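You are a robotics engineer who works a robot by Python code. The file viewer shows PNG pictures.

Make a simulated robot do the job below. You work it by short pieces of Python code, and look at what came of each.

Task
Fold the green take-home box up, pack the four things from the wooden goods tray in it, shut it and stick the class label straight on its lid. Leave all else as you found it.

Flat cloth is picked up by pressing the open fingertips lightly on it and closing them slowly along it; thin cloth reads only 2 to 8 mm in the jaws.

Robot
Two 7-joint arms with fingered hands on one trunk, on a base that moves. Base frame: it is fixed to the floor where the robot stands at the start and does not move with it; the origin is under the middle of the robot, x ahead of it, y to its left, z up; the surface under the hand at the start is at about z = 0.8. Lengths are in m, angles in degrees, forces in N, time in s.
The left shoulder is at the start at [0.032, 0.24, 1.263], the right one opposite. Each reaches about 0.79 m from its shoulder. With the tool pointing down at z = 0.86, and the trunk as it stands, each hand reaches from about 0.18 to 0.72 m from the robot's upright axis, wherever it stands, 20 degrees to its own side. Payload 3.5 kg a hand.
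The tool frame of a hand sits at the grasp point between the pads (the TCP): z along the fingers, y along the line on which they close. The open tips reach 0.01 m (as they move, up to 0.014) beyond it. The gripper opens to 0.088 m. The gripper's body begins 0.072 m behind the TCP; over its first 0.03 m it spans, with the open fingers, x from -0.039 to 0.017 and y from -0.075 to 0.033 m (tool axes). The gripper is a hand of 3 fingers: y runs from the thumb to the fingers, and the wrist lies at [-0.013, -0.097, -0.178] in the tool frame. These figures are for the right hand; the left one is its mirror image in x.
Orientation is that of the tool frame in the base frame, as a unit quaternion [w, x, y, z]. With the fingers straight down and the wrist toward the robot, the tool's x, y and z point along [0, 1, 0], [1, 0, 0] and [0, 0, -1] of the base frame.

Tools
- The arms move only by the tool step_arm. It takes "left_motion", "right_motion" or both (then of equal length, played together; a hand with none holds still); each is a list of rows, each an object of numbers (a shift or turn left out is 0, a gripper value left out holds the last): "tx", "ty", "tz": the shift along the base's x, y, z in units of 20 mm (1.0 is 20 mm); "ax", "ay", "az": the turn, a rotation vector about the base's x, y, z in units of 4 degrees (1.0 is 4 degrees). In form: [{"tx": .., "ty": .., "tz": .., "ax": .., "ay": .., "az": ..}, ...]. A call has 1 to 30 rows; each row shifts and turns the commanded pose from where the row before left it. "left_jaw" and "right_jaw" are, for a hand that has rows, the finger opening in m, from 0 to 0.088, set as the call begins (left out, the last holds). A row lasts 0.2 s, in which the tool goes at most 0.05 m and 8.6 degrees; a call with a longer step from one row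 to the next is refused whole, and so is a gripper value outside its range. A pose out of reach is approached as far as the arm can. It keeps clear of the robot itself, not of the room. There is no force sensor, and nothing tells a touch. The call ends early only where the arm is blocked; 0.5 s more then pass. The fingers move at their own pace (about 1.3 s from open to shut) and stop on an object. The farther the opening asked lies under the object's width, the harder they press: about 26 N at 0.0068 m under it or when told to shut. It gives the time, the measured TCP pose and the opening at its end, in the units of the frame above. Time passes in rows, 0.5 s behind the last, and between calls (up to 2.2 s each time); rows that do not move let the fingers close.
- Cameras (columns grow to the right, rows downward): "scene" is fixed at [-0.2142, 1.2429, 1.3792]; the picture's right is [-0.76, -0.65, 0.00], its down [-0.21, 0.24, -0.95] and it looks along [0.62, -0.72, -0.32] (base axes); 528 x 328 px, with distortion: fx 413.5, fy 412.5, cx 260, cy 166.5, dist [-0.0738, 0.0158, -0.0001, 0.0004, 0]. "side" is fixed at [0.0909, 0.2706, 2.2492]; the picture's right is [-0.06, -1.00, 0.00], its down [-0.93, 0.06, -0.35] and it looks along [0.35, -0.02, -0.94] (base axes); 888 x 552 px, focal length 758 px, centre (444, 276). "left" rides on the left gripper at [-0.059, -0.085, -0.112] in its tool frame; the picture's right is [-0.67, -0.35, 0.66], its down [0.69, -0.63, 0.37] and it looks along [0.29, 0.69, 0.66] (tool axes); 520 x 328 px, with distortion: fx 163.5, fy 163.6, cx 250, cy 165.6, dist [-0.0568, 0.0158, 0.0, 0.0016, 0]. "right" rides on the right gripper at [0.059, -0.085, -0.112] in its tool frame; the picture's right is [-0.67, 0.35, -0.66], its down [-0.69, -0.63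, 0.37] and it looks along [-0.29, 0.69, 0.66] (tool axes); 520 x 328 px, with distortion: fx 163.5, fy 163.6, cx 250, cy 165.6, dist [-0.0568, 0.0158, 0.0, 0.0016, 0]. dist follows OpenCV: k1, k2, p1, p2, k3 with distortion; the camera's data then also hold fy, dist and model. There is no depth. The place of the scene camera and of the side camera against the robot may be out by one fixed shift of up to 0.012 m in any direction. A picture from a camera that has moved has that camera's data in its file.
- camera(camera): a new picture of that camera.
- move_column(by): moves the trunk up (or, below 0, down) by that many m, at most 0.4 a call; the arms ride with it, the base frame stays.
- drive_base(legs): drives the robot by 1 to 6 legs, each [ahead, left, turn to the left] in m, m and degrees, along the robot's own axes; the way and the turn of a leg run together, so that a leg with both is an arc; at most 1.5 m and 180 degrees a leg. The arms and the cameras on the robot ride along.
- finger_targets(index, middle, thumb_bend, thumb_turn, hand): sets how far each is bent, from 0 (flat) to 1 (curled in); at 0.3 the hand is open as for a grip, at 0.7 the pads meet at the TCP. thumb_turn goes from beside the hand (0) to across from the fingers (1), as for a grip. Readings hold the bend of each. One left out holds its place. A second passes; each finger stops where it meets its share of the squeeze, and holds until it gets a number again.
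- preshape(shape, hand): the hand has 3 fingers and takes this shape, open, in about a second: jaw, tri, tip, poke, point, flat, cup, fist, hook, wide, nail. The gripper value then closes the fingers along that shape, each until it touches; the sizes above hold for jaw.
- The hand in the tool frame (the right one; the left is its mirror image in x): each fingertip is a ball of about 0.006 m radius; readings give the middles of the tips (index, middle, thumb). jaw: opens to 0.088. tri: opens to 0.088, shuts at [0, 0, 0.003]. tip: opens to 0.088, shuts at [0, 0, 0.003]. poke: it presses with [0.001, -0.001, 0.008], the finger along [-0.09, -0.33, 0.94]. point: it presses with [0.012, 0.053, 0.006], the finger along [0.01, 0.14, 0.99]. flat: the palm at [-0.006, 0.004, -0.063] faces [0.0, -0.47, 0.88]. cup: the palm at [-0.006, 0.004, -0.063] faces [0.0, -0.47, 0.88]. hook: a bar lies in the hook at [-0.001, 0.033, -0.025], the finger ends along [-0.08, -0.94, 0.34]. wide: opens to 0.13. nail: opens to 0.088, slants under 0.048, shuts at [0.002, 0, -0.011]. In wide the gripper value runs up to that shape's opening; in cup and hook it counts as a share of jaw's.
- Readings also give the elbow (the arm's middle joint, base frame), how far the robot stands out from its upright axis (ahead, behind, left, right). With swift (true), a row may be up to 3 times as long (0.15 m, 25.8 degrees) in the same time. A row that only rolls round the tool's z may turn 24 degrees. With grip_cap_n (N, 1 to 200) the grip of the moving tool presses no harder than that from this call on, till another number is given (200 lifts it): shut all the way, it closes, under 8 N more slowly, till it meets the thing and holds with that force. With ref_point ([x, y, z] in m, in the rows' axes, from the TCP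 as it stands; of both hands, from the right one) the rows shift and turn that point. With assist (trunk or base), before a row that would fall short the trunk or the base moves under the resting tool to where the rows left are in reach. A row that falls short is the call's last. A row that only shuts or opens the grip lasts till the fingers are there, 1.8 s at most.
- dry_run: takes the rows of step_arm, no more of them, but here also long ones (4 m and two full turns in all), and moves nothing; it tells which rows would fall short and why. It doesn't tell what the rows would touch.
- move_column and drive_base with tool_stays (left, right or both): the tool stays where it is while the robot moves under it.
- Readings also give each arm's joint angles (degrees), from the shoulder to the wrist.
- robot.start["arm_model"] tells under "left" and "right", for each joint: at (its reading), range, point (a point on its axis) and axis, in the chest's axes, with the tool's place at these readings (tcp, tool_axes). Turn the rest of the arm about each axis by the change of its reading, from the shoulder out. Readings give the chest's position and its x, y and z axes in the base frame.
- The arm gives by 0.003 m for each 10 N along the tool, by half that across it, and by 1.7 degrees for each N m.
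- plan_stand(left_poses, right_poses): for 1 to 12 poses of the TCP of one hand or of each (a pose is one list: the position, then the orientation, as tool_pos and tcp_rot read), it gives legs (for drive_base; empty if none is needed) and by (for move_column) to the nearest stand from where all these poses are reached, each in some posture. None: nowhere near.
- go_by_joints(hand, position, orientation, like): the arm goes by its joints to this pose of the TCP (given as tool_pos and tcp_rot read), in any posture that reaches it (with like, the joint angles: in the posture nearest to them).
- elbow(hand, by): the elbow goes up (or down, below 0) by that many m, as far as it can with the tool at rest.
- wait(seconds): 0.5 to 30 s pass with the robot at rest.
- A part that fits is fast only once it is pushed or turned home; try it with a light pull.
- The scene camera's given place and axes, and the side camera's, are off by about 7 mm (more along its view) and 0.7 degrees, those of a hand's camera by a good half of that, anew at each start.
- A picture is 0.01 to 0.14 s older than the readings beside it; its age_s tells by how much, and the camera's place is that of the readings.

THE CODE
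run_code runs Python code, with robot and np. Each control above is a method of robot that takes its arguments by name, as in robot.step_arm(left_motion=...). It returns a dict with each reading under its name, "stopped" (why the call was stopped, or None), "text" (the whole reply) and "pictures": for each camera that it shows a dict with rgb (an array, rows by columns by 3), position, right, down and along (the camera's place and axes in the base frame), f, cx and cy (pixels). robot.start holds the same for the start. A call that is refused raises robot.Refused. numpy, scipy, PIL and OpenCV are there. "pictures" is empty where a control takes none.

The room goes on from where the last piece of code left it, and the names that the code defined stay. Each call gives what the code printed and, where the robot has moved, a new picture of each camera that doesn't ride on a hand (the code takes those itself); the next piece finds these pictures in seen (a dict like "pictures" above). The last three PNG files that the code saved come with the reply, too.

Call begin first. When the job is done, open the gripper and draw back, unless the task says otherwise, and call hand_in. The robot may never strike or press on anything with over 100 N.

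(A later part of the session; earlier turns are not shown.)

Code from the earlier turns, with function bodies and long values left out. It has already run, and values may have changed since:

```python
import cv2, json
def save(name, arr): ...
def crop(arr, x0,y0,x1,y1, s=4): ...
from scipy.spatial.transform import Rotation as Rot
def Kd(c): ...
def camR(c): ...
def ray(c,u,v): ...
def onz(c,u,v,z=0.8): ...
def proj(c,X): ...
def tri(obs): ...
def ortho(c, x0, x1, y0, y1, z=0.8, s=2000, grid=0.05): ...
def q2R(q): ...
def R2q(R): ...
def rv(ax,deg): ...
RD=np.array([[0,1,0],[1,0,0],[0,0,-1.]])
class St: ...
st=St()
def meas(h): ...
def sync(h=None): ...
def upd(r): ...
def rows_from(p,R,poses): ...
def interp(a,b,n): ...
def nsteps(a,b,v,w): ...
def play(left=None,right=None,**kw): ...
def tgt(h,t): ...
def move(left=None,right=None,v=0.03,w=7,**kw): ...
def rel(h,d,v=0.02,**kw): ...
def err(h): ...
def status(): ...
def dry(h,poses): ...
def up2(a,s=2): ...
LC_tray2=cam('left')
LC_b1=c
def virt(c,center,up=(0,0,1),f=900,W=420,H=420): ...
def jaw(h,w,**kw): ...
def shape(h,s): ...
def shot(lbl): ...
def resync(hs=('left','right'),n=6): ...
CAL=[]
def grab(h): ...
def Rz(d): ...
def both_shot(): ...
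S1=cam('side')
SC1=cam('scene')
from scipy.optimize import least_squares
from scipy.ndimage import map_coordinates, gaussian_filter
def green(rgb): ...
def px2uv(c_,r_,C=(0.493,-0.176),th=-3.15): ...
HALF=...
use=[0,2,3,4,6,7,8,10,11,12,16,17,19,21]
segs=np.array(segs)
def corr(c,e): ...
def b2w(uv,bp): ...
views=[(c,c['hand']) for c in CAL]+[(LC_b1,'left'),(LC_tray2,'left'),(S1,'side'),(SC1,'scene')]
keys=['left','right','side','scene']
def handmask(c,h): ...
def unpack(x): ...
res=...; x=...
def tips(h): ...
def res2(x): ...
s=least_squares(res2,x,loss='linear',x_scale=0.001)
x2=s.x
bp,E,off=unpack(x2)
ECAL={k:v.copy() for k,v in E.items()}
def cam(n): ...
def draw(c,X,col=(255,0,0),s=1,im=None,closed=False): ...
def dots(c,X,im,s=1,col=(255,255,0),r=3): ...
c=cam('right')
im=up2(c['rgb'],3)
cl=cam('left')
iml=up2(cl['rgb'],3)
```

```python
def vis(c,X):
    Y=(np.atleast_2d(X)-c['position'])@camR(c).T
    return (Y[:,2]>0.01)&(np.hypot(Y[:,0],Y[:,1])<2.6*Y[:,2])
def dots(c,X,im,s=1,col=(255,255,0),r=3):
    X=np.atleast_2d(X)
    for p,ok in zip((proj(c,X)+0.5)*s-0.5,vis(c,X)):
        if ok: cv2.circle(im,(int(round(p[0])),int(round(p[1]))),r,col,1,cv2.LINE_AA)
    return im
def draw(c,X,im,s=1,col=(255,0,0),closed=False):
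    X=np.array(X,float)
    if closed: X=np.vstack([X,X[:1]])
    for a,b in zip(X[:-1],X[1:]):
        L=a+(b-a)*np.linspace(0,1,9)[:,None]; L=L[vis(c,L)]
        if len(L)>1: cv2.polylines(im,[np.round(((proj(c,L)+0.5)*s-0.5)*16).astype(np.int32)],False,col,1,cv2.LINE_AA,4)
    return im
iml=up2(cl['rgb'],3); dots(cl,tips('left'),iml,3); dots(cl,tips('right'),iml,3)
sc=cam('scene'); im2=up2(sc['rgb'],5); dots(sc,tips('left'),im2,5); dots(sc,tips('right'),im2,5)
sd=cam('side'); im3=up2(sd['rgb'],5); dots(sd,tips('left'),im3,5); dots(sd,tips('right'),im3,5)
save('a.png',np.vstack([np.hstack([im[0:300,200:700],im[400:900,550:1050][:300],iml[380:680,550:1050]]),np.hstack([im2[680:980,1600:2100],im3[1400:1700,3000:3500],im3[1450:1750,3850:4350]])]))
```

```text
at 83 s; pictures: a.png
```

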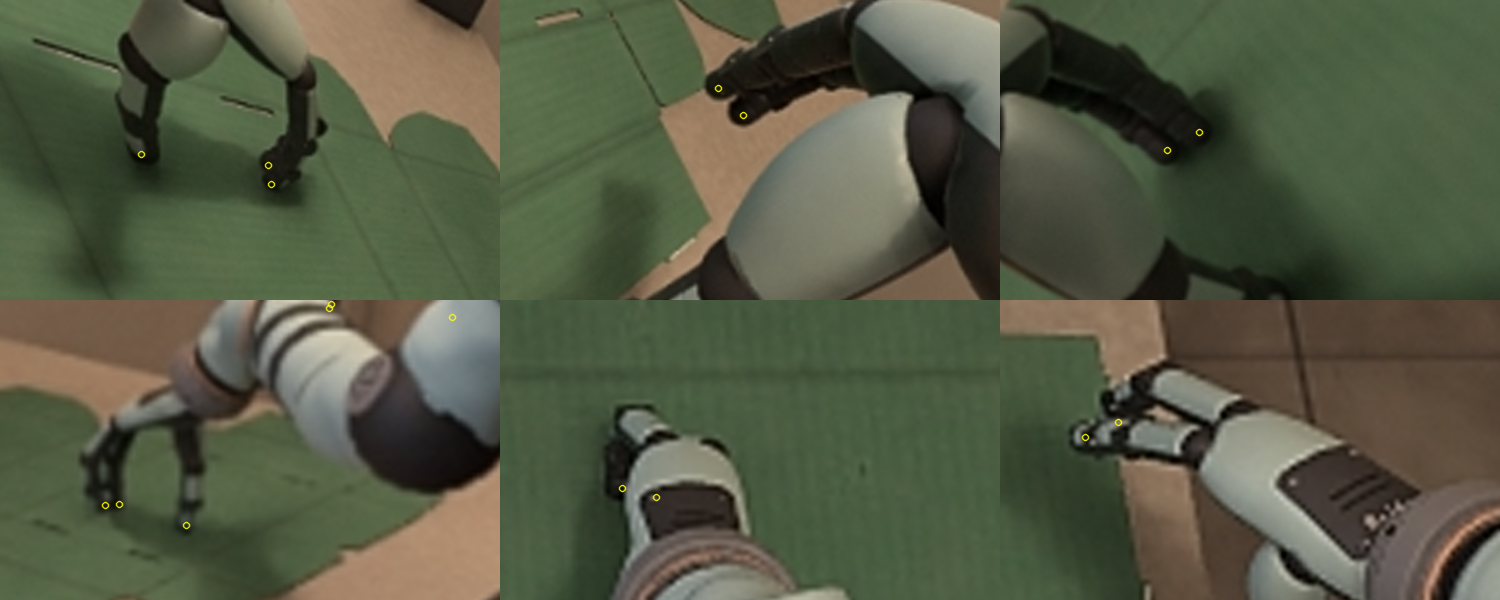

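```python
class Frame:
    def __init__(s,x,y,th,z=0.8): s.x,s.y,s.th,s.z=x,y,th,z
    @property
    def R(s): return rv('z',s.th)
    def w(s,p): return np.array(p,float)@s.R.T+[s.x,s.y,s.z]
    def l(s,p): return (np.array(p,float)-[s.x,s.y,s.z])@s.R
    def cam(s,c):
        c2=dict(c); c2['position']=s.l(c['position'])
        for k in('right','down','along'): c2[k]=np.array(c[k])@s.R
        return c2
    def __repr__(s): return 'Frame(%.4f,%.4f,%.2f)'%(s.x,s.y,s.th)
B=Frame(0.485,-0.1758,-4.03)
a=ortho(B.cam(corr(CAL[6],ECAL['left'])),-0.10,0.10,0.08,0.29,z=0.003,s=4000,grid=0.02)
b=ortho(B.cam(corr(CAL[0],ECAL['left'])),-0.10,0.10,0.08,0.29,z=0.003,s=4000,grid=0.02)
save('a.png',np.hstack([a,b]))
```

```text
at 83 s; pictures: a.png
```

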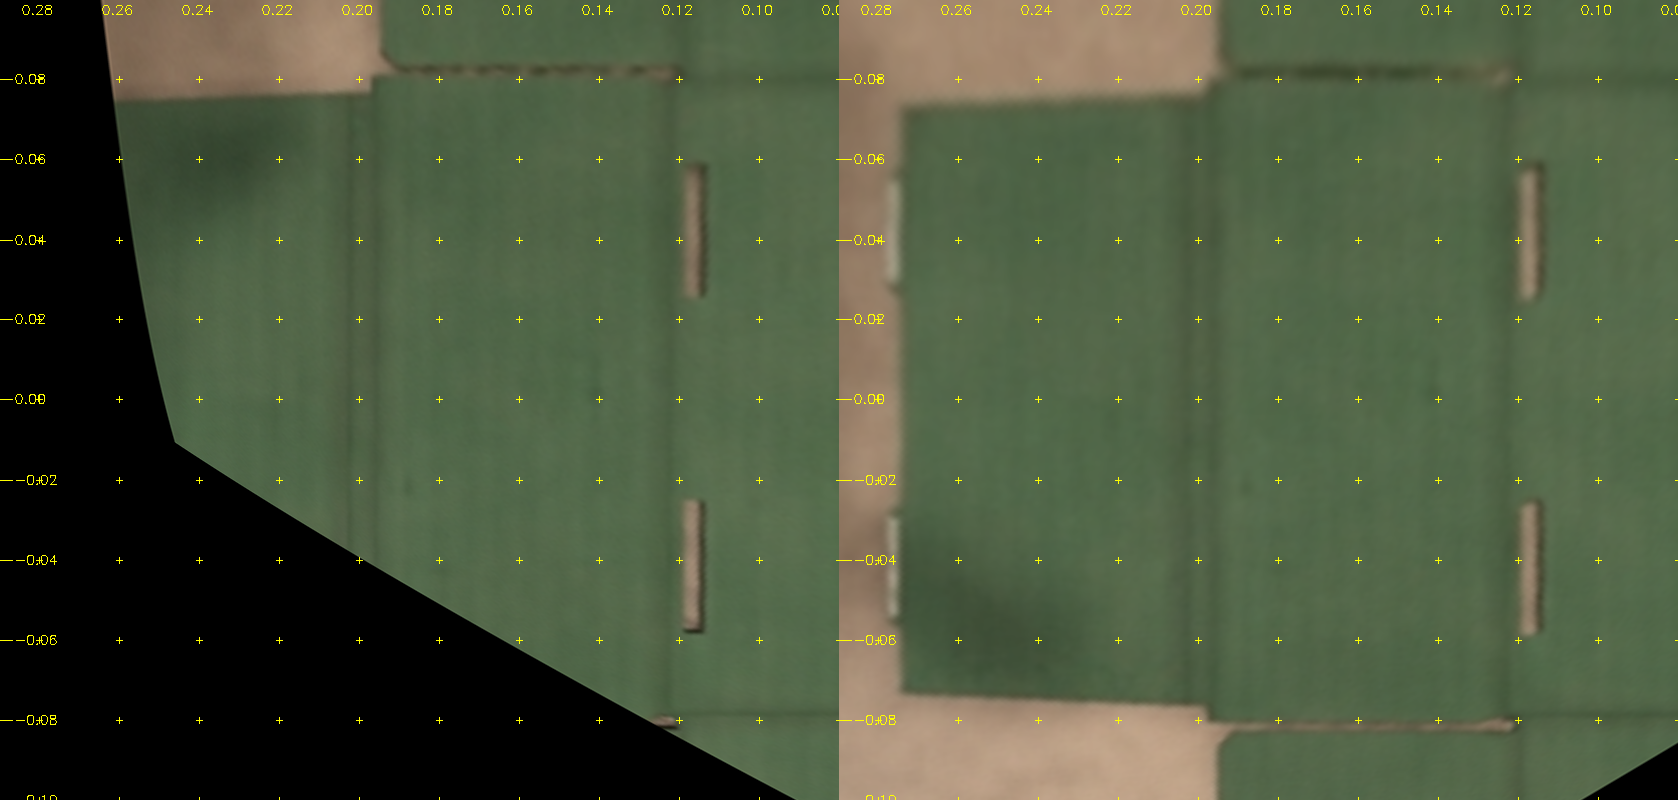

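```python
ZM=0.0015
def mir(P,s): return np.array(P,float)*[1,s]
PAN={}
# name: parent, hinge point(u,v), axis (fold up = positive), outline
PAN['base']=(None,None,None,np.array([[-.079,-.1228],[-.079,.1228],[.079,.1228],[.079,-.1228]]))
PAN['front']=('base',(-.079,0),(0,1,0),np.array([[-.079,-.1195],[-.1512,-.1195],[-.1512,.1195],[-.079,.1195]]))
PAN['back']=('base',(.079,0),(0,-1,0),np.array([[.079,-.1195],[.1525,-.1195],[.1525,.1195],[.079,.1195]]))
PAN['lid']=('back',(.1525,0),(0,-1,0),np.array([[.1525,-.1115],[.3072,-.1115],[.3072,.1115],[.1525,.1115]]))
PAN['tuck']=('lid',(.3072,0),(0,-1,0),np.array([[.3072,-.1055],[.356,-.1055],[.369,-.100],[.375,-.087],[.375,.087],[.369,.100],[.356,.1055],[.3072,.1055]]))
for s,n in((1,'L'),(-1,'R')):
    PAN['side'+n]=('base',(0,s*.1228),(s,0,0),mir([[-.080,.1228],[-.080,.1958],[.080,.1958],[.080,.1228]],s))
    PAN['br'+n]=('side'+n,(0,s*.1958),(s,0,0),mir([[-.0765,.1958],[-.0765,.2025],[.0765,.2025],[.0765,.1958]],s))
    PAN['in'+n]=('br'+n,(0,s*.2025),(s,0,0),mir([[-.0765,.2025],[-.0735,.2742],[.0735,.2742],[.0765,.2025]],s))
    PAN['fe'+n]=('front',(0,s*.1195),(s,0,0),mir([[-.0828,.1195],[-.0828,.195],[-.1335,.195],[-.146,.171],[-.1485,.1195]],s))
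    PAN['be'+n]=('back',(0,s*.1195),(s,0,0),mir([[.0828,.1195],[.0828,.195],[.1335,.195],[.146,.171],[.1495,.1195]],s))
    PAN['dust'+n]=('lid',(0,s*.1115),(s,0,0),mir([[.156,.1115],[.1655,.139],[.190,.159],[.2197,.1755],[.2785,.1755],[.3007,.1115]],s))
def ptf(name,A):
    par,hp,ax,_=PAN[name]
    if par is None: return np.eye(3),np.zeros(3)
    Rp,tp=ptf(par,A); R=rv(ax,A.get(name,0)); h=np.array([hp[0],hp[1],ZM])
    return Rp@R, Rp@(h-R@h)+tp
def ppt(name,A,uv,n=0.0):
    R,t=ptf(name,A); uv=np.atleast_2d(uv); return np.c_[uv,np.full(len(uv),ZM+n)]@R.T+t
def overlay(c,im,s,A,F=None,names=None):
    F=F or B
    for n in (names or PAN): draw(c,F.w(ppt(n,A,PAN[n][3])),im,s,(255,60,60),True)
    return im
A={}
def bp_(u,v,z): return B.w([u,v,z])
def bR(yaw=0,pitch=0,roll=0):
    # yaw about z (box axes); pitch>0 tips the fingers up/forward; roll about the hand's forward axis
    return B.R@rv('z',yaw)@rv('y',-pitch)@rv('x',roll)@RD
rel('left',[0,0,0.03])
print(dry('left',[(bp_(0.04,0.07,0.04),bR(-75))]))
move(left=(bp_(0.04,0.07,0.04),bR(-75)))
shape('right','nail'); jaw('right',0.045)
move(right=(bp_(-0.135,-0.04,0.06),bR(0)))
upd(robot.finger_targets(hand='right',index=0.95)); print(st.last['right_fingertips'],st.last['right_bend'])
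move(left=bp_(0.04,0.07,0.011),right=bp_(-0.135,-0.04,0.02),v=0.01); status(); print(st.last['left_fingertips'])
cl=cam('left'); cr=cam('right')
v=virt(cl,bp_(-0.14,-0.04,0.03),f=900,W=700,H=500)
save('a.png',np.vstack([np.hstack([up2(cl['rgb'],1.5),up2(cr['rgb'],1.5)]),np.hstack([v['rgb'],virt(cr,bp_(-0.15,-0.04,0.01),f=600,W=860,H=500)['rgb']])]))
```

```text
every row is in reach
left fingertips at the last pose, as now bent (base frame): [[0.532, -0.147, 0.836], [0.545, -0.143, 0.837], [0.523, -0.074, 0.837]]
[[0.0043, -0.0047, -0.0293], [-0.0064, -0.0029, -0.0401], [0.0, -0.0292, -0.0108]] [0.86, 0.93, 0.38, 1.0]
left [ 0.5302 -0.1095  0.813 ] err [ 0.4 -0.7  2. ] [-0.1  0.1 -0.1] open 0.0617 q [51.4, 17.1, -46.2, 42.5, 100.2, -62.5, -47.9] elb [0.2798, 0.105, 1.0861]
right [ 0.3451 -0.2064  0.8196] err [-2.4 -0.2 -0.4] [-0.3 -0.2  0.1] open 0.0202 q [12.3, 12.5, -49.7, 105.4, 14.0, -96.7, 85.7] elb [0.0671, -0.4358, 0.9703]
[[-0.0053, 0.0357, 0.0036], [0.0087, 0.0347, 0.0027], [-0.0006, -0.0369, 0.0035]]
at 94 s; pictures: scene, side, a.png
```

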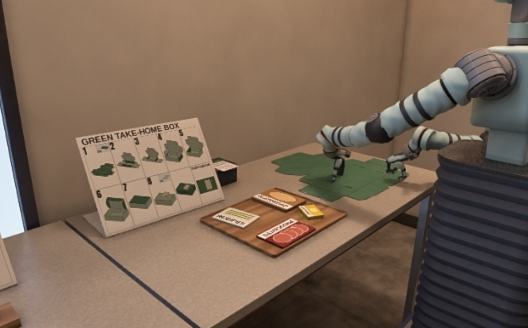

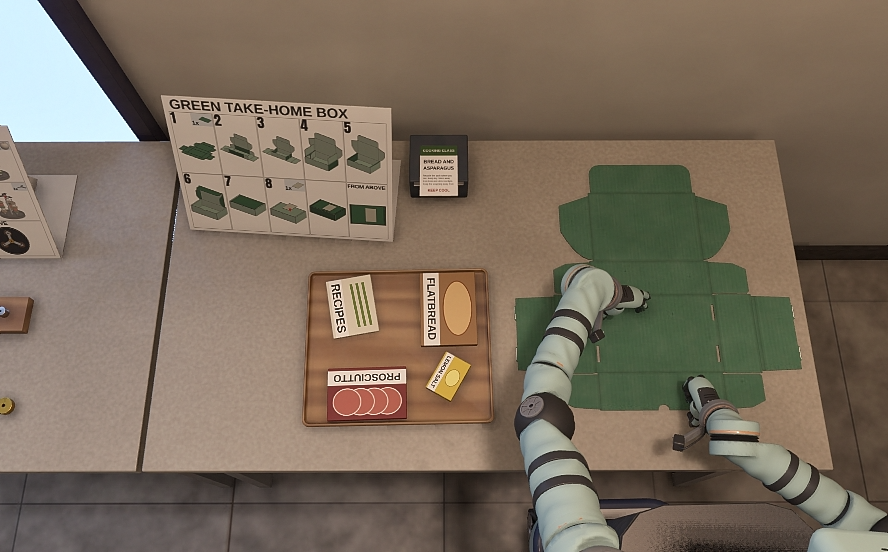

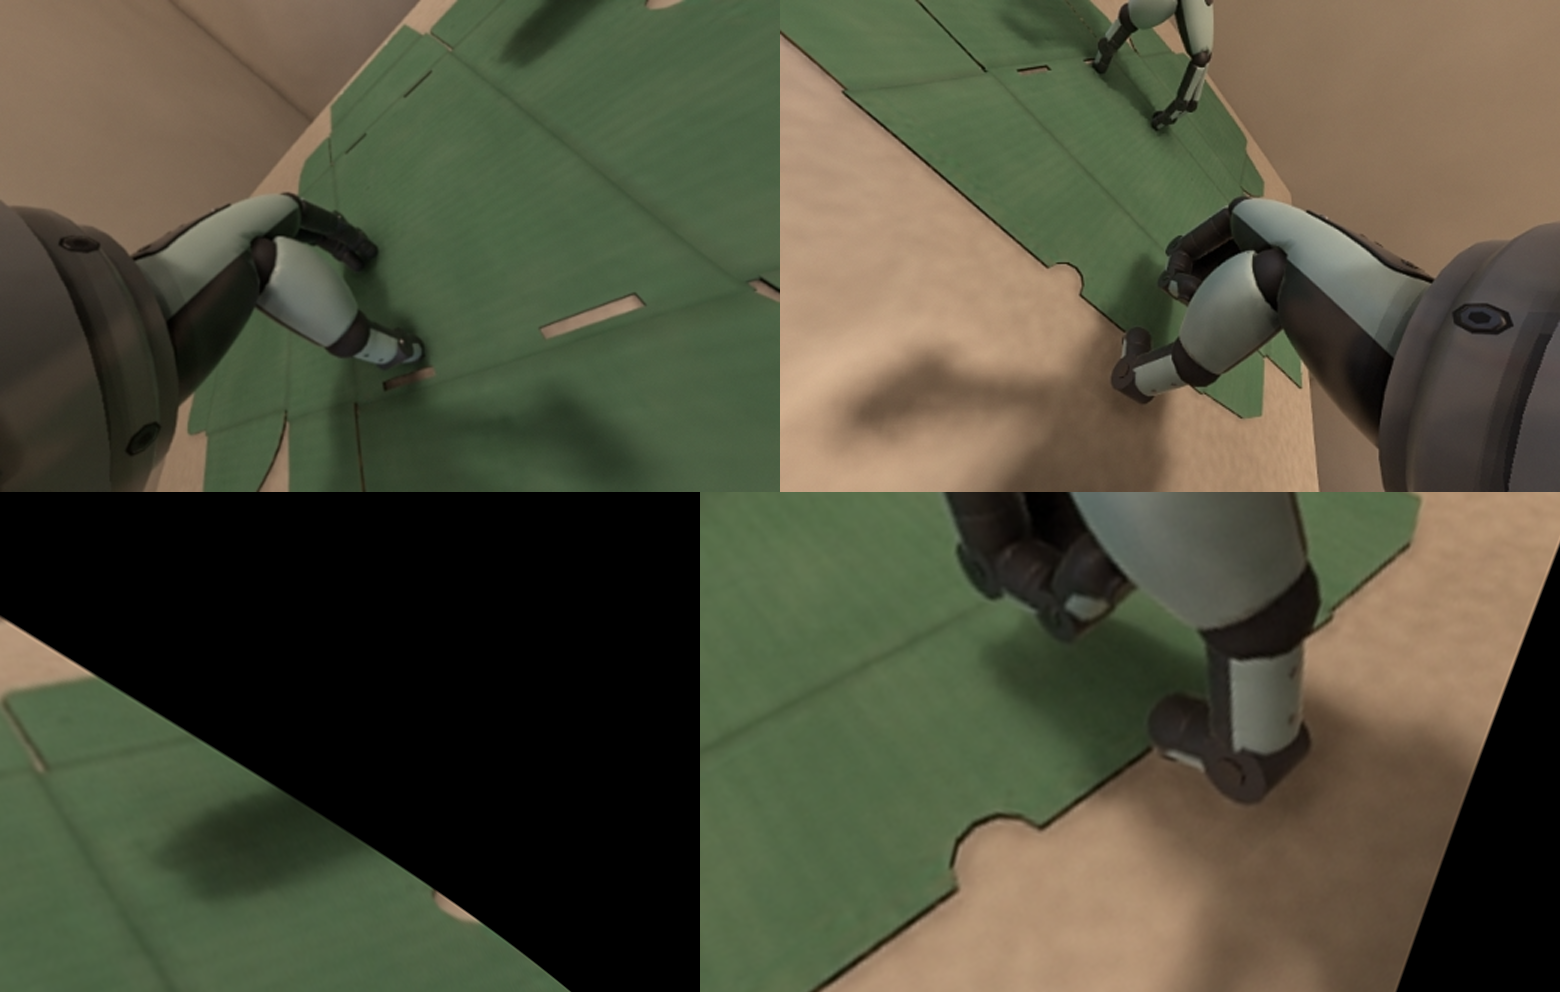

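```python
def tb(h): return np.round(B.l(tips(h))*1000,1)
move(right=bp_(-0.140,-0.04,0.006),v=0.01)
for i in range(10):
    rel('right',[0,0,-0.0015]); print(np.round(B.l(st.cmd['right'][0])*1000,1),err('right')[0],tb('right')[2],st.last['right_fingertips'][2])
    if err('right')[0][2]>2.5 or st.last['right_fingertips'][2][2]<-0.0135: break
cr=cam('right'); save('a.png',virt(cr,bp_(-0.15,-0.04,0.01),f=700,W=700,H=450)['rgb'])
```

```text
[-140.   -40.     4.5] [-1.4 -0.3  0.8] [-170.6  -40.4   16.1] [0.0, -0.0292, -0.0108]
[-140.  -40.    3.] [-1.6  0.3 -0.1] [-170.9  -39.8   13.7] [0.0, -0.0292, -0.0108]
[-140.   -40.     1.5] [-2.8  0.5 -0. ] [-172.1  -39.7   12.3] [0.0, -0.0292, -0.0108]
[-140.  -40.    0.] [-2.6  0.1 -0.8] [-171.8  -40.1   10. ] [0.0, -0.0292, -0.0108]
[-140.   -40.    -1.5] [-1.6 -0.7  1.4] [-170.8  -40.8   10.6] [0.0, -0.0292, -0.0108]
[-140.  -40.   -3.] [-1.5 -0.4  0.1] [-170.7  -40.5    7.8] [0.0, -0.0292, -0.0108]
[-140.   -40.    -4.5] [-2.9  0.2 -0.3] [-172.2  -40.     5.9] [0.0, -0.0292, -0.0108]
[-140.  -40.   -6.] [-2.5 -0.5  2. ] [-171.7  -40.7    6.8] [0.0, -0.0292, -0.0108]
[-140.   -40.    -7.5] [-2.8 -0.6  3.3] [-170.9  -40.5    8.6] [0.0003, -0.0281, -0.0128]
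at 100 s; pictures: scene, side, a.png
```

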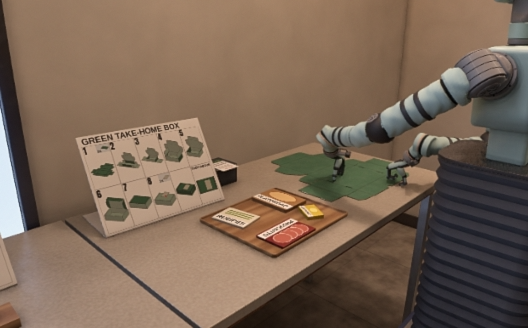

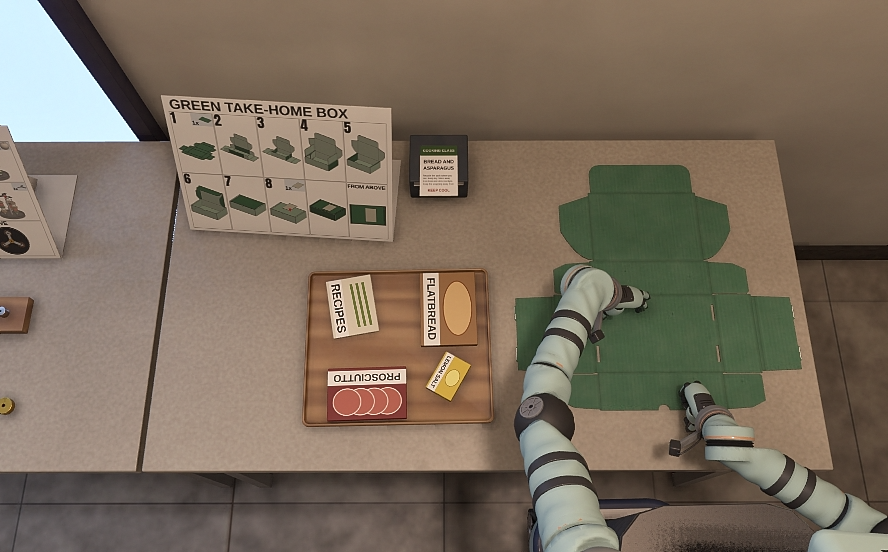

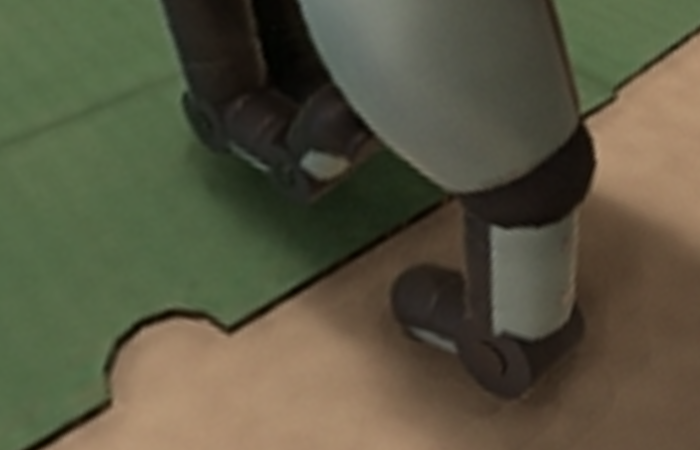

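```python
ims=[]
for i in range(6):
    move(right=bp_(-0.132+0.003*i,-0.04,-0.0065),v=0.003); print(np.round(B.l(st.cmd['right'][0])*1000,1),err('right')[0],tb('right')[2],st.last['right_fingertips'][2])
    cr=cam('right'); ims.append(virt(cr,bp_(-0.15,-0.03,0.005),f=600,W=500,H=350)['rgb'])
save('a.png',np.vstack([np.hstack(ims[:3]),np.hstack(ims[3:])]))
```

```text
[-132.   -40.    -6.5] [-3.5 -0.3  2.6] [-165.   -41.4    6.8] [-0.0009, -0.0295, -0.0107]
[-129.   -40.    -6.5] [-1.8 -0.1  1.4] [-160.3  -41.1    5.6] [-0.0009, -0.0295, -0.0107]
[-126.   -40.    -6.5] [-2.3  0.1  1.6] [-157.8  -40.9    5.9] [-0.0009, -0.0295, -0.0107]
[-123.   -40.    -6.5] [-4.4 -1.4  1.8] [-156.8  -42.6    6.1] [-0.0009, -0.0295, -0.0107]
[-120.   -40.    -6.5] [-5.  -0.5  3.5] [-155.2  -40.7    8.4] [0.0002, -0.0303, -0.0114]
[-117.   -40.    -6.5] [-3.4  0.1  2.9] [-150.6  -40.     7.9] [0.0002, -0.0303, -0.0114]
at 104 s; pictures: scene, side, a.png
```

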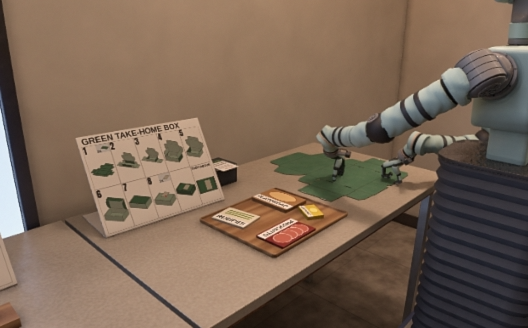

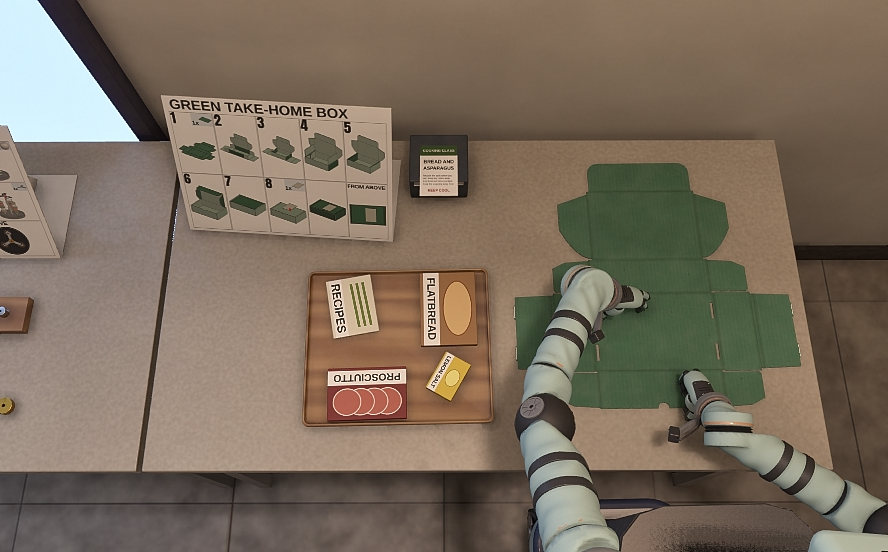

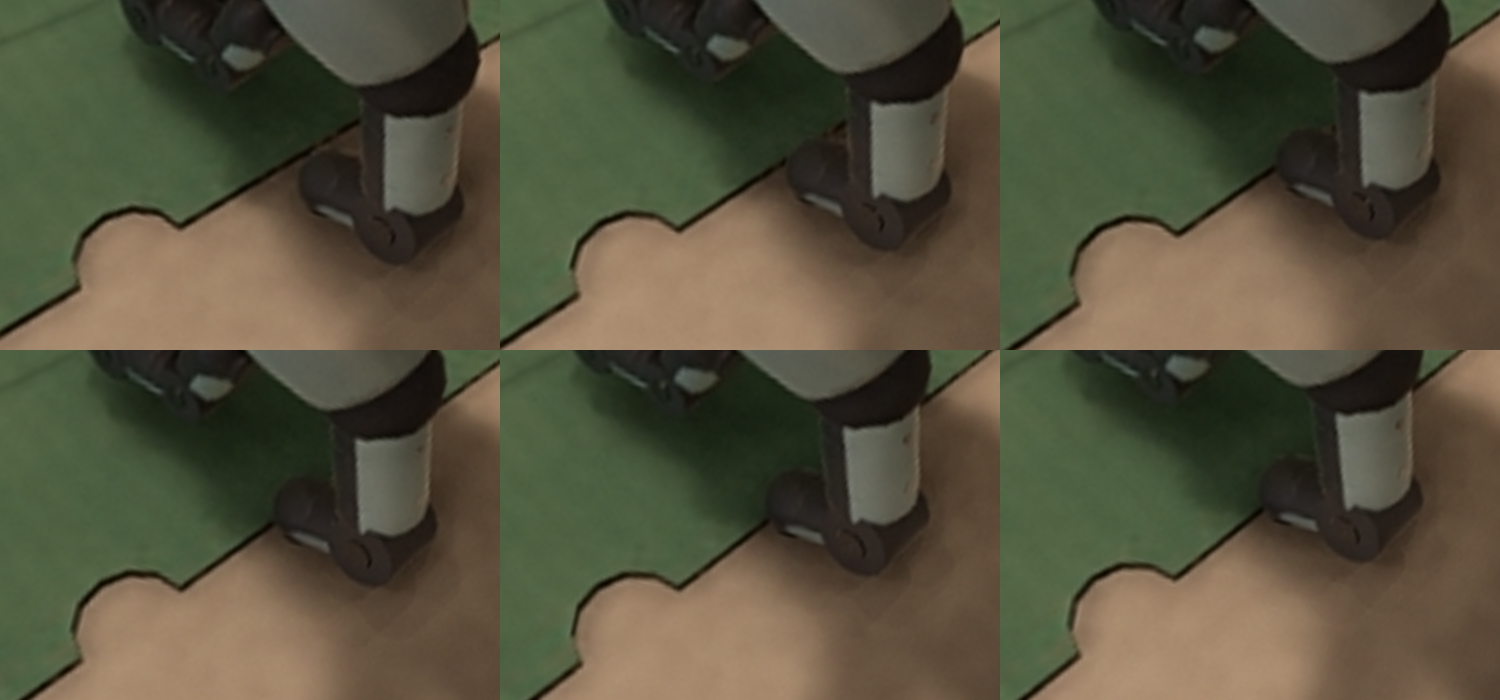

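```python
ims=[]
for du,z in [(0.0,-0.003),(0.001,0.001),(0.002,0.006)]:
    move(right=bp_(-0.117+du,-0.04,z),v=0.002); print(np.round(B.l(st.cmd['right'][0])*1000,1),err('right')[0],tb('right')[2],st.last['right_fingertips'][2])
    cr=cam('right'); ims.append(virt(cr,bp_(-0.15,-0.03,0.005),f=600,W=500,H=350)['rgb'])
save('a.png',np.hstack(ims))
```

```text
[-117.  -40.   -3.] [-3.   0.5 -0.6] [-150.3  -39.5    7.8] [0.0002, -0.0303, -0.0114]
[-116.  -40.    1.] [-2.  -0.9 -0.9] [-148.3  -40.8   11.4] [0.0002, -0.0303, -0.0114]
[-115.  -40.    6.] [-2.9 -0.6 -0.4] [-146.6  -40.7   16. ] [0.0001, -0.0287, -0.0105]
at 107 s; pictures: scene, side, a.png
```

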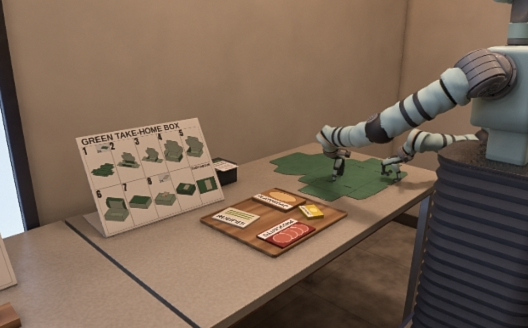

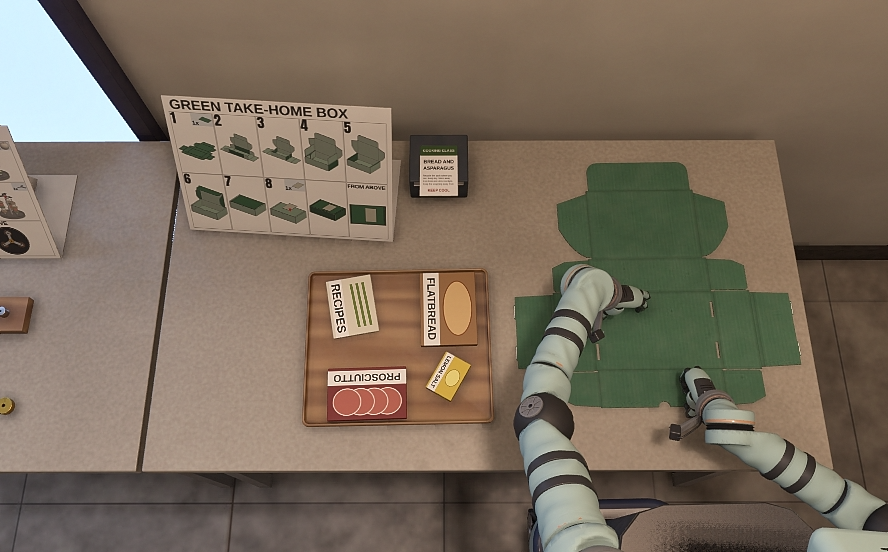

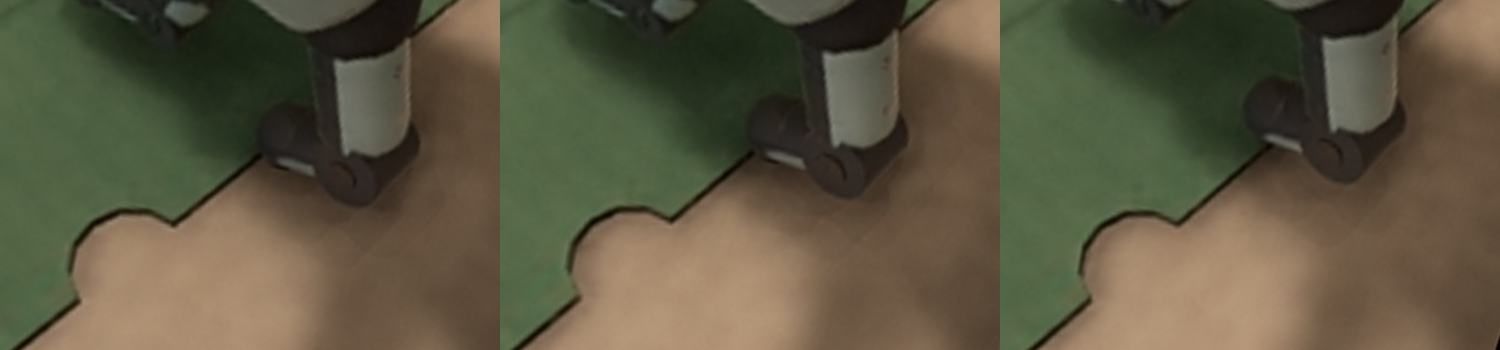

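```python
def edge_samples(names=None,step=0.008):
    out=[]
    for n in (names or PAN):
        Q=PAN[n][3]; cen=Q.mean(0)
        for a,b in zip(Q,np.roll(Q,-1,0)):
            L=np.linalg.norm(b-a)
            if L<0.012: continue
            t=(b-a)/L; nn=np.array([-t[1],t[0]]); nn*=np.sign(nn@((a+b)/2-cen))
            for f in np.linspace(0.1,0.9,max(2,int(L/step))): out.append((n,a+(b-a)*f,t,nn))
    return out
ES=edge_samples(); ESn=np.array([e[0] for e in ES]); ESp=np.array([e[1] for e in ES]); ESt=np.array([e[2] for e in ES]); ESo=np.array([e[3] for e in ES])
def es_world(A,F,d=None):
    X=np.zeros((len(ES),3)); Pp=ESp if d is None else ESp+d
    for n in PAN:
        k=ESn==n
        if k.any(): X[k]=ppt(n,A,Pp[k])
    return F.w(X)
def fit(cams,free,A0,F0,rngs=(8,5,3,2.5),pose=True,verbose=True,prior=8):
    def un(x):
        F=Frame(x[0],x[1],x[2],F0.z) if pose else F0; A=dict(A0); A.update({k:x[3+i] for i,k in enumerate(free)}); return A,F
    x=np.array([F0.x,F0.y,F0.th]+[A0.get(k,0) for k in free],float); x0=x.copy()
    G=[gaussian_filter(c['rgb'][...,1].astype(float)/(c['rgb'][...,0].astype(float)+6),0.6) for c in cams]
    GB=[gaussian_filter(c['rgb'][...,1].astype(float)/(c['rgb'][...,2].astype(float)+6),0.6) for c in cams]
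    for rng in rngs:
        A,F=un(x); X=es_world(A,F); Xt=es_world(A,F,ESt*1e-3); Xn=es_world(A,F,ESo*1e-3); obs=[]
        for c,g,gb in zip(cams,G,GB):
            p=proj(c,X); pt=proj(c,Xt)-p; pn=proj(c,Xn)-p; ok=vis(c,X); H,W=g.shape
            n=np.c_[-pt[:,1],pt[:,0]]; n/=np.linalg.norm(n,axis=1)[:,None]+1e-12; n*=np.sign((n*pn).sum(1))[:,None]
            idx=[];tp=[]; ts=np.arange(-rng,rng+.01,.25)
            for i in np.where(ok&(p[:,0]>5)&(p[:,0]<W-5)&(p[:,1]>5)&(p[:,1]<H-5))[0]:
                co=[p[i,1]+n[i,1]*ts,p[i,0]+n[i,0]*ts]; prof=map_coordinates(g,co,order=1,mode='nearest')
                if prof[0]<1.04 or prof[-1]>0.86 or map_coordinates(gb,[co[0][:1],co[1][:1]],order=1,mode='nearest')[0]<1.1: continue
                mid=0.93; k=np.where((prof[:-1]>mid)&(prof[1:]<=mid))[0]
                if len(k)!=1: continue
                k=k[0]; idx.append(i); tp.append(p[i]+n[i]*(ts[k]+.25*(prof[k]-mid)/(prof[k]-prof[k+1])))
            obs.append((np.array(idx,int),np.array(tp),n[idx]))
        def res(x):
            A,F=un(x); X=es_world(A,F)
            return np.concatenate([((proj(c,X[i])-tp)*n).sum(1) for c,(i,tp,n) in zip(cams,obs) if len(i)]+[(x-x0)/np.r_[0.01,0.01,3,[prior]*len(free)]])
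        s=least_squares(res,x,loss='cauchy',f_scale=0.8,x_scale=np.r_[1e-3,1e-3,.3,[1]*len(free)],max_nfev=15); x=s.x
    A,F=un(x)
    if verbose:
        cnt={k:int(sum((ESn[o[0]]==k).sum() for o in obs)) for k in free}
        print(F,{k:(round(float(A[k]),1),cnt[k]) for k in free},'n',[len(o[0]) for o in obs],'med',round(float(np.median(np.abs(s.fun))),2))
    return A,F
def allcams(): return {n:cam(n) for n in('side','scene','left','right')}
C=allcams()
A,B=fit(list(C.values()),['front'],A,B)
def view(C,A,F=None,ov=True,name='a.png',names=None):
    F=F or B; out=[]
    for n in('left','right'):
        im=up2(C[n]['rgb'],1.5)
        if ov: overlay(C[n],im,1.5,A,F,names)
        out.append(im)
    o2=[]
    for n,f in(('side',2000),('scene',2600)):
        v=virt(C[n],F.w([0.02,0,0.06]),up=(1,0,0) if n=='side' else (0,0,1),f=f,W=780,H=520); im=v['rgb']
        if ov: overlay(v,im,1,A,F,names)
        o2.append(im)
    save(name,np.vstack([np.hstack(out),np.hstack(o2)]))
view(C,A)
```

```text
Frame(0.4914,-0.1765,-3.27) {'front': (3.4, 31)} n [218, 146, 53, 87] med 0.41
at 107 s; pictures: a.png
```

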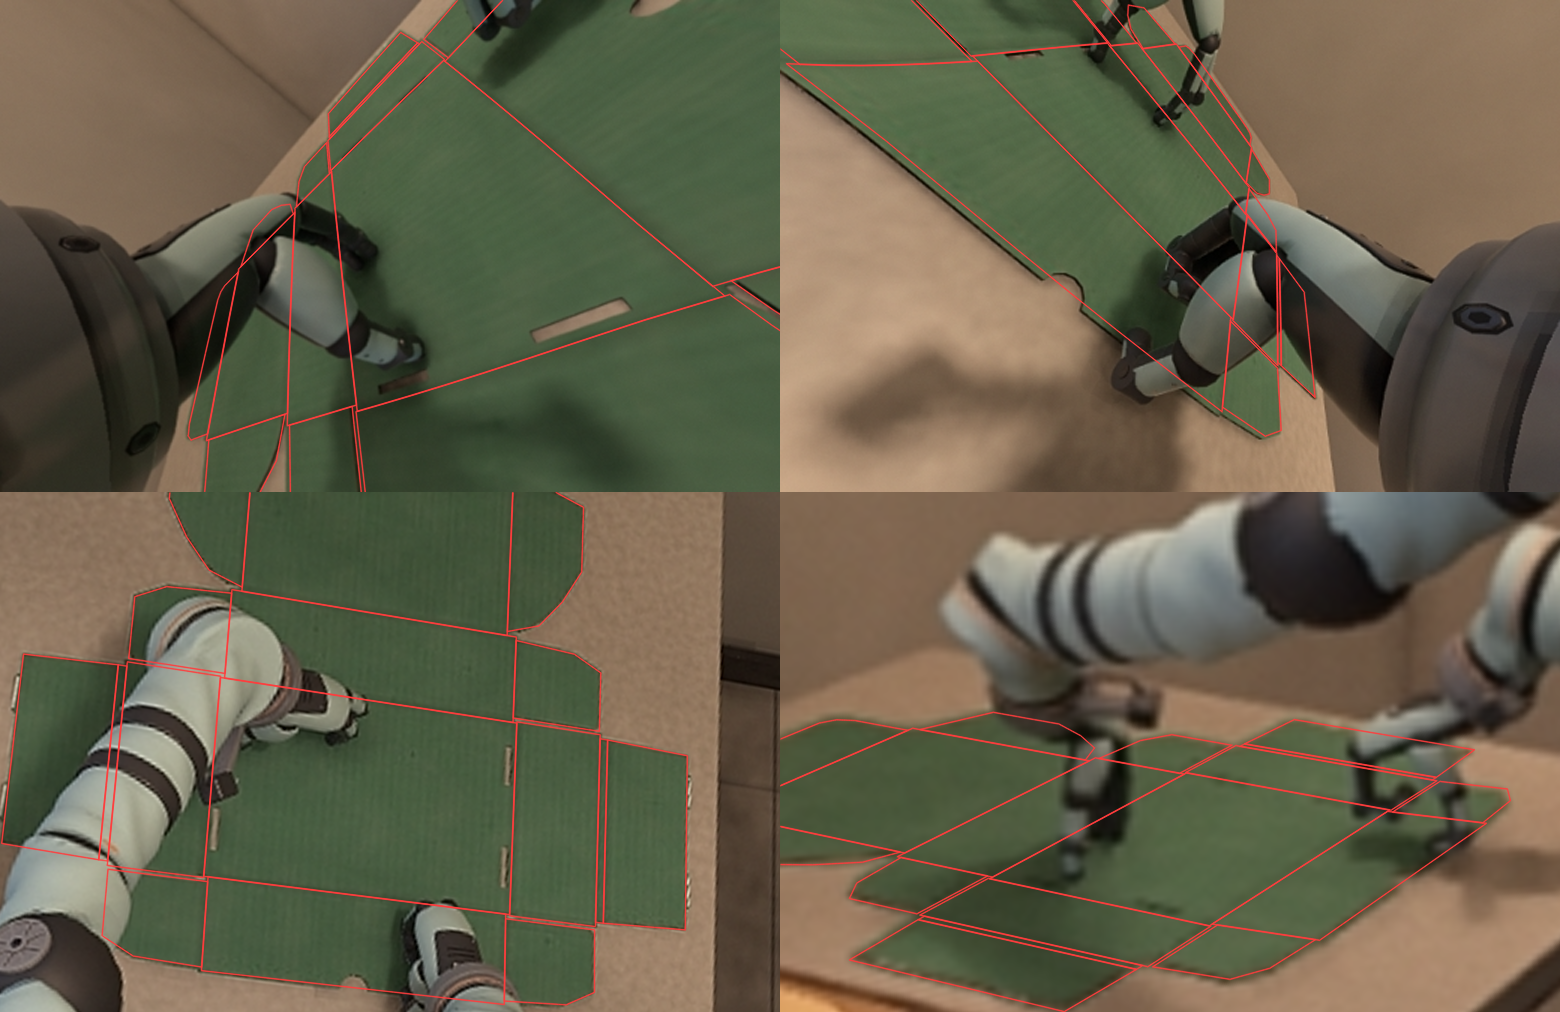

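```python
A={}
move(right=bp_(-0.145,-0.03,0.012),v=0.02)
rel('left',[0,0,0.012]); jaw('left',0.075)
move(left=(bp_(0.04,0.04,0.02),bR(-75)))
move(left=bp_(0.04,0.04,0.006),v=0.004); print('L',err('left'),st.last['left_fingertips'])
move(right=bp_(-0.135,-0.03,-0.006),v=0.006)
ims=[]
for u,z in [(-0.128,-0.006),(-0.124,-0.006),(-0.121,-0.006),(-0.120,-0.002),(-0.119,0.002),(-0.118,0.007)]:
    move(right=bp_(u,-0.03,z),v=0.002); print(u,z,err('right')[0],tb('right')[2],st.last['right_fingertips'][2],err('left')[0])
    cr=cam('right'); ims.append(virt(cr,bp_(-0.15,-0.02,0.005),f=600,W=500,H=350)['rgb'])
save('a.png',np.vstack([np.hstack(ims[:3]),np.hstack(ims[3:])]))
C=allcams()
A,B=fit(list(C.values()),['front'],A,B)
```

```text
L (array([ 1.5, -1.5,  6. ]), array([-0.8, -0.1,  0.1])) [[-0.0049, 0.0429, 0.0036], [0.0097, 0.0423, 0.0034], [-0.0001, -0.0455, 0.0027]]
-0.128 -0.006 [-3.7  0.8  2.1] [-160.4  -28.9    6.6] [0.0001, -0.0287, -0.0105] [-0.4 -1.2  5.7]
-0.124 -0.006 [-3.2  1.1  2.2] [-155.9  -28.5    6.7] [0.0001, -0.0287, -0.0105] [-0.3 -1.3  5.5]
-0.121 -0.006 [-3.9  0.5  2.1] [-155.3  -29.     7.2] [0.0003, -0.0304, -0.0111] [-0.4 -2.4  7. ]
-0.12 -0.002 [-4.8 -0.3 -0.7] [-155.6  -29.5    8.4] [0.0006, -0.0308, -0.0112] [-0.1 -2.4  6.6]
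-0.119 0.002 [-4.5  0.5 -0.7] [-154.6  -29.7   11.6] [-0.0003, -0.0311, -0.0104] [-0.2 -2.5  6. ]
-0.118 0.007 [-2.8 -0.9 -0.6] [-149.8  -30.8   17.2] [-0.0002, -0.0291, -0.0109] [ 0.3 -2.3  6.3]
Frame(0.4926,-0.1771,-2.95) {'front': (0.4, 45)} n [215, 156, 66, 102] med 0.42
at 119 s; pictures: scene, side, a.png
```

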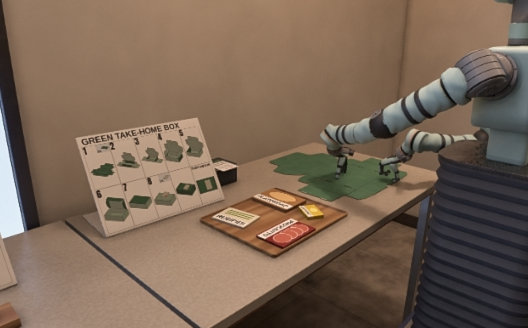

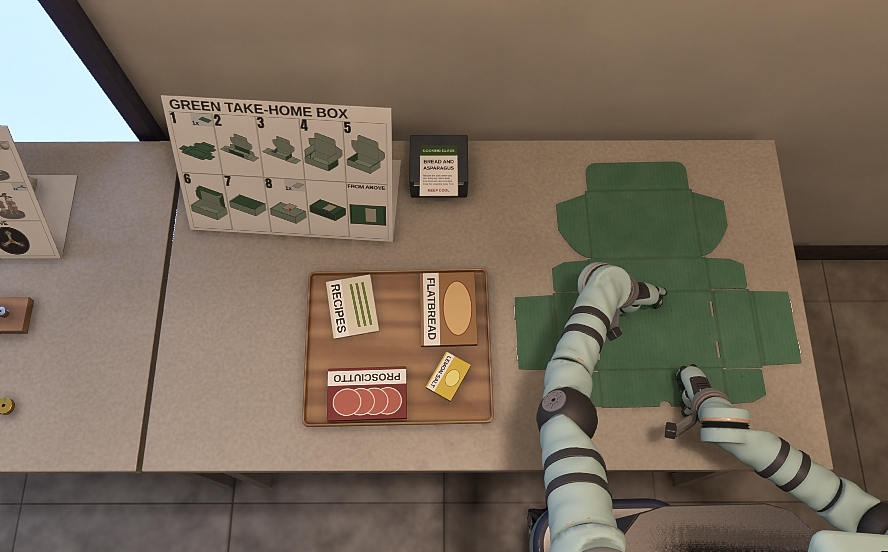

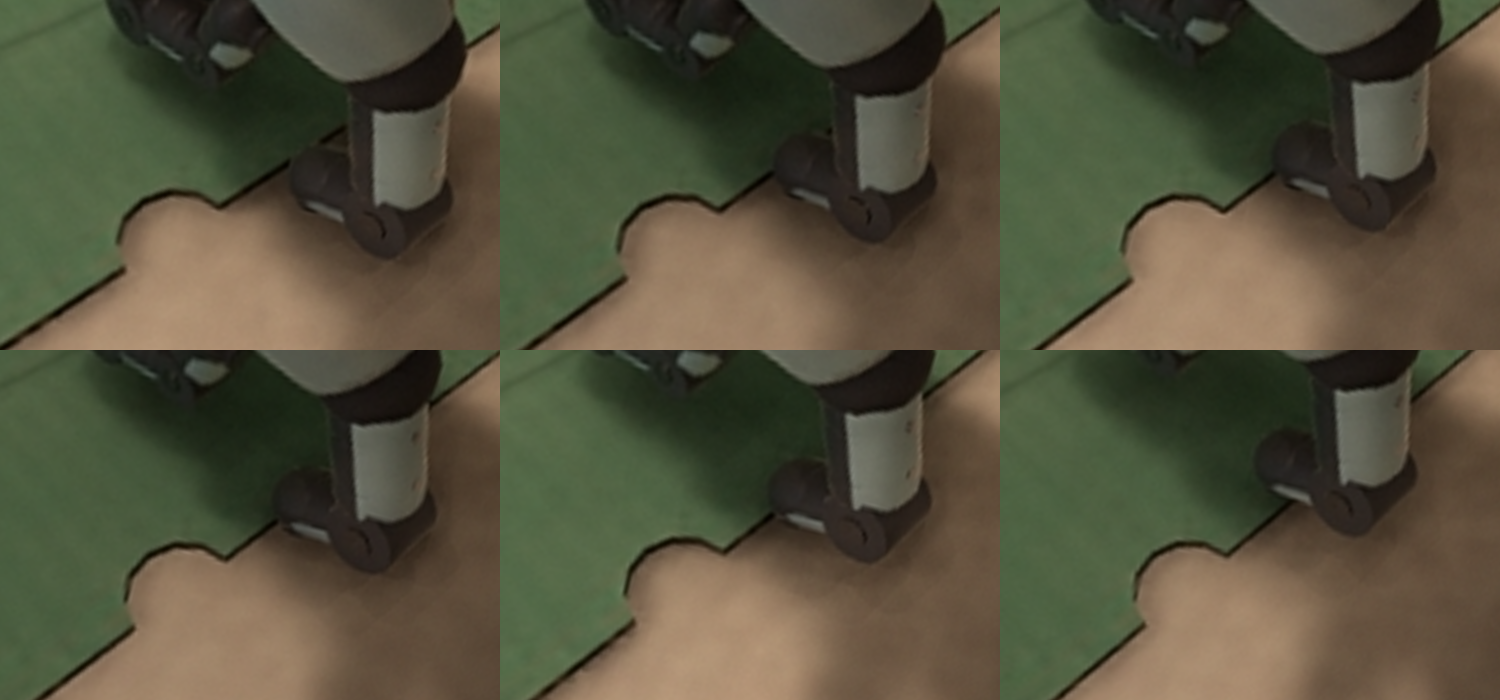

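```python
A={}
def at(h,k,P,R,off=None):
    # TCP pose that puts fingertip k (0 index,1 middle,2 thumb) at world point P
    o=np.array(st.last[h+'_fingertips'][k]) if off is None else np.array(off)
    return (np.array(P)-R@o,R)
def fingers(h,**kw): return upd(robot.finger_targets(hand=h,**kw))
move(right=bp_(-0.13,-0.03,0.04))
shape('right','jaw'); jaw('right',0.07); fingers('right',index=0.0,middle=0.0); print(st.last['right_fingertips'])
TH=np.array(st.last['right_fingertips'][2])
def thumb_to(u,z,pitch,v=-0.03,**kw): return move(right=at('right',2,bp_(u+0.002,v,z),bR(0,pitch),TH),**kw)
thumb_to(-0.168,0.02,0); thumb_to(-0.166,0.0052,0,v=-0.03); print(err('right')[0],tb('right'))
ims=[]
for u,z,p in [(-0.158,0.0052,0),(-0.153,0.0052,0),(-0.152,0.008,4),(-0.152,0.011,9),(-0.151,0.015,14),(-0.150,0.02,18)]:
    move(right=at('right',2,bp_(u+0.002,-0.03,z),bR(0,p),TH),v=0.002,w=2); print(u,z,err('right')[0],tb('right')[2],st.last['right_fingertips'][2],err('left')[0])
    cr=cam('right'); ims.append(virt(cr,bp_(-0.15,-0.02,0.005),f=600,W=500,H=350)['rgb'])
save('a.png',np.vstack([np.hstack(ims[:3]),np.hstack(ims[3:])]))
C=allcams()
A,B=fit(list(C.values()),['front'],A,B)
```

```text
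[[0.0081, 0.0651, -0.0059], [-0.0083, 0.0837, -0.0118], [-0.0001, -0.0421, 0.0026]]
[-2.2 -0.6  0.9] [[ -44.6  -21.5   28. ]
 [ -35.3  -39.1   25.1]
 [-166.3  -30.5    6.7]]
-0.158 0.0052 [-3.4  1.7  0.1] [-160.2  -28.1    6.3] [0.0001, -0.0428, 0.0018] [ 1.4 -2.8  4.7]
-0.153 0.0052 [-3.3  1.1  0.7] [-157.3  -28.6    6.4] [0.0003, -0.045, 0.0023] [ 1.3 -2.8  4.7]
-0.152 0.008 [-2.3  1.3  1.9] [-152.8  -28.4   10.2] [0.0002, -0.0425, 0.0022] [ 1.4 -2.8  4.7]
-0.152 0.011 [-2.1  2.   0.2] [-151.7  -27.8   10.3] [0.0002, -0.0418, 0.0035] [ 1.4 -2.8  4.7]
-0.151 0.015 [-3.1  0.6  0.3] [-151.7  -29.2   14.5] [0.0002, -0.0418, 0.0035] [ 1.4 -2.8  4.7]
-0.15 0.02 [-2.6  0.3  0. ] [-150.   -29.5   19.1] [0.0002, -0.0418, 0.0035] [ 1.4 -2.8  4.7]
Frame(0.4926,-0.1770,-2.96) {'front': (1.6, 59)} n [216, 168, 59, 120] med 0.37
at 133 s; pictures: scene, side, a.png
```

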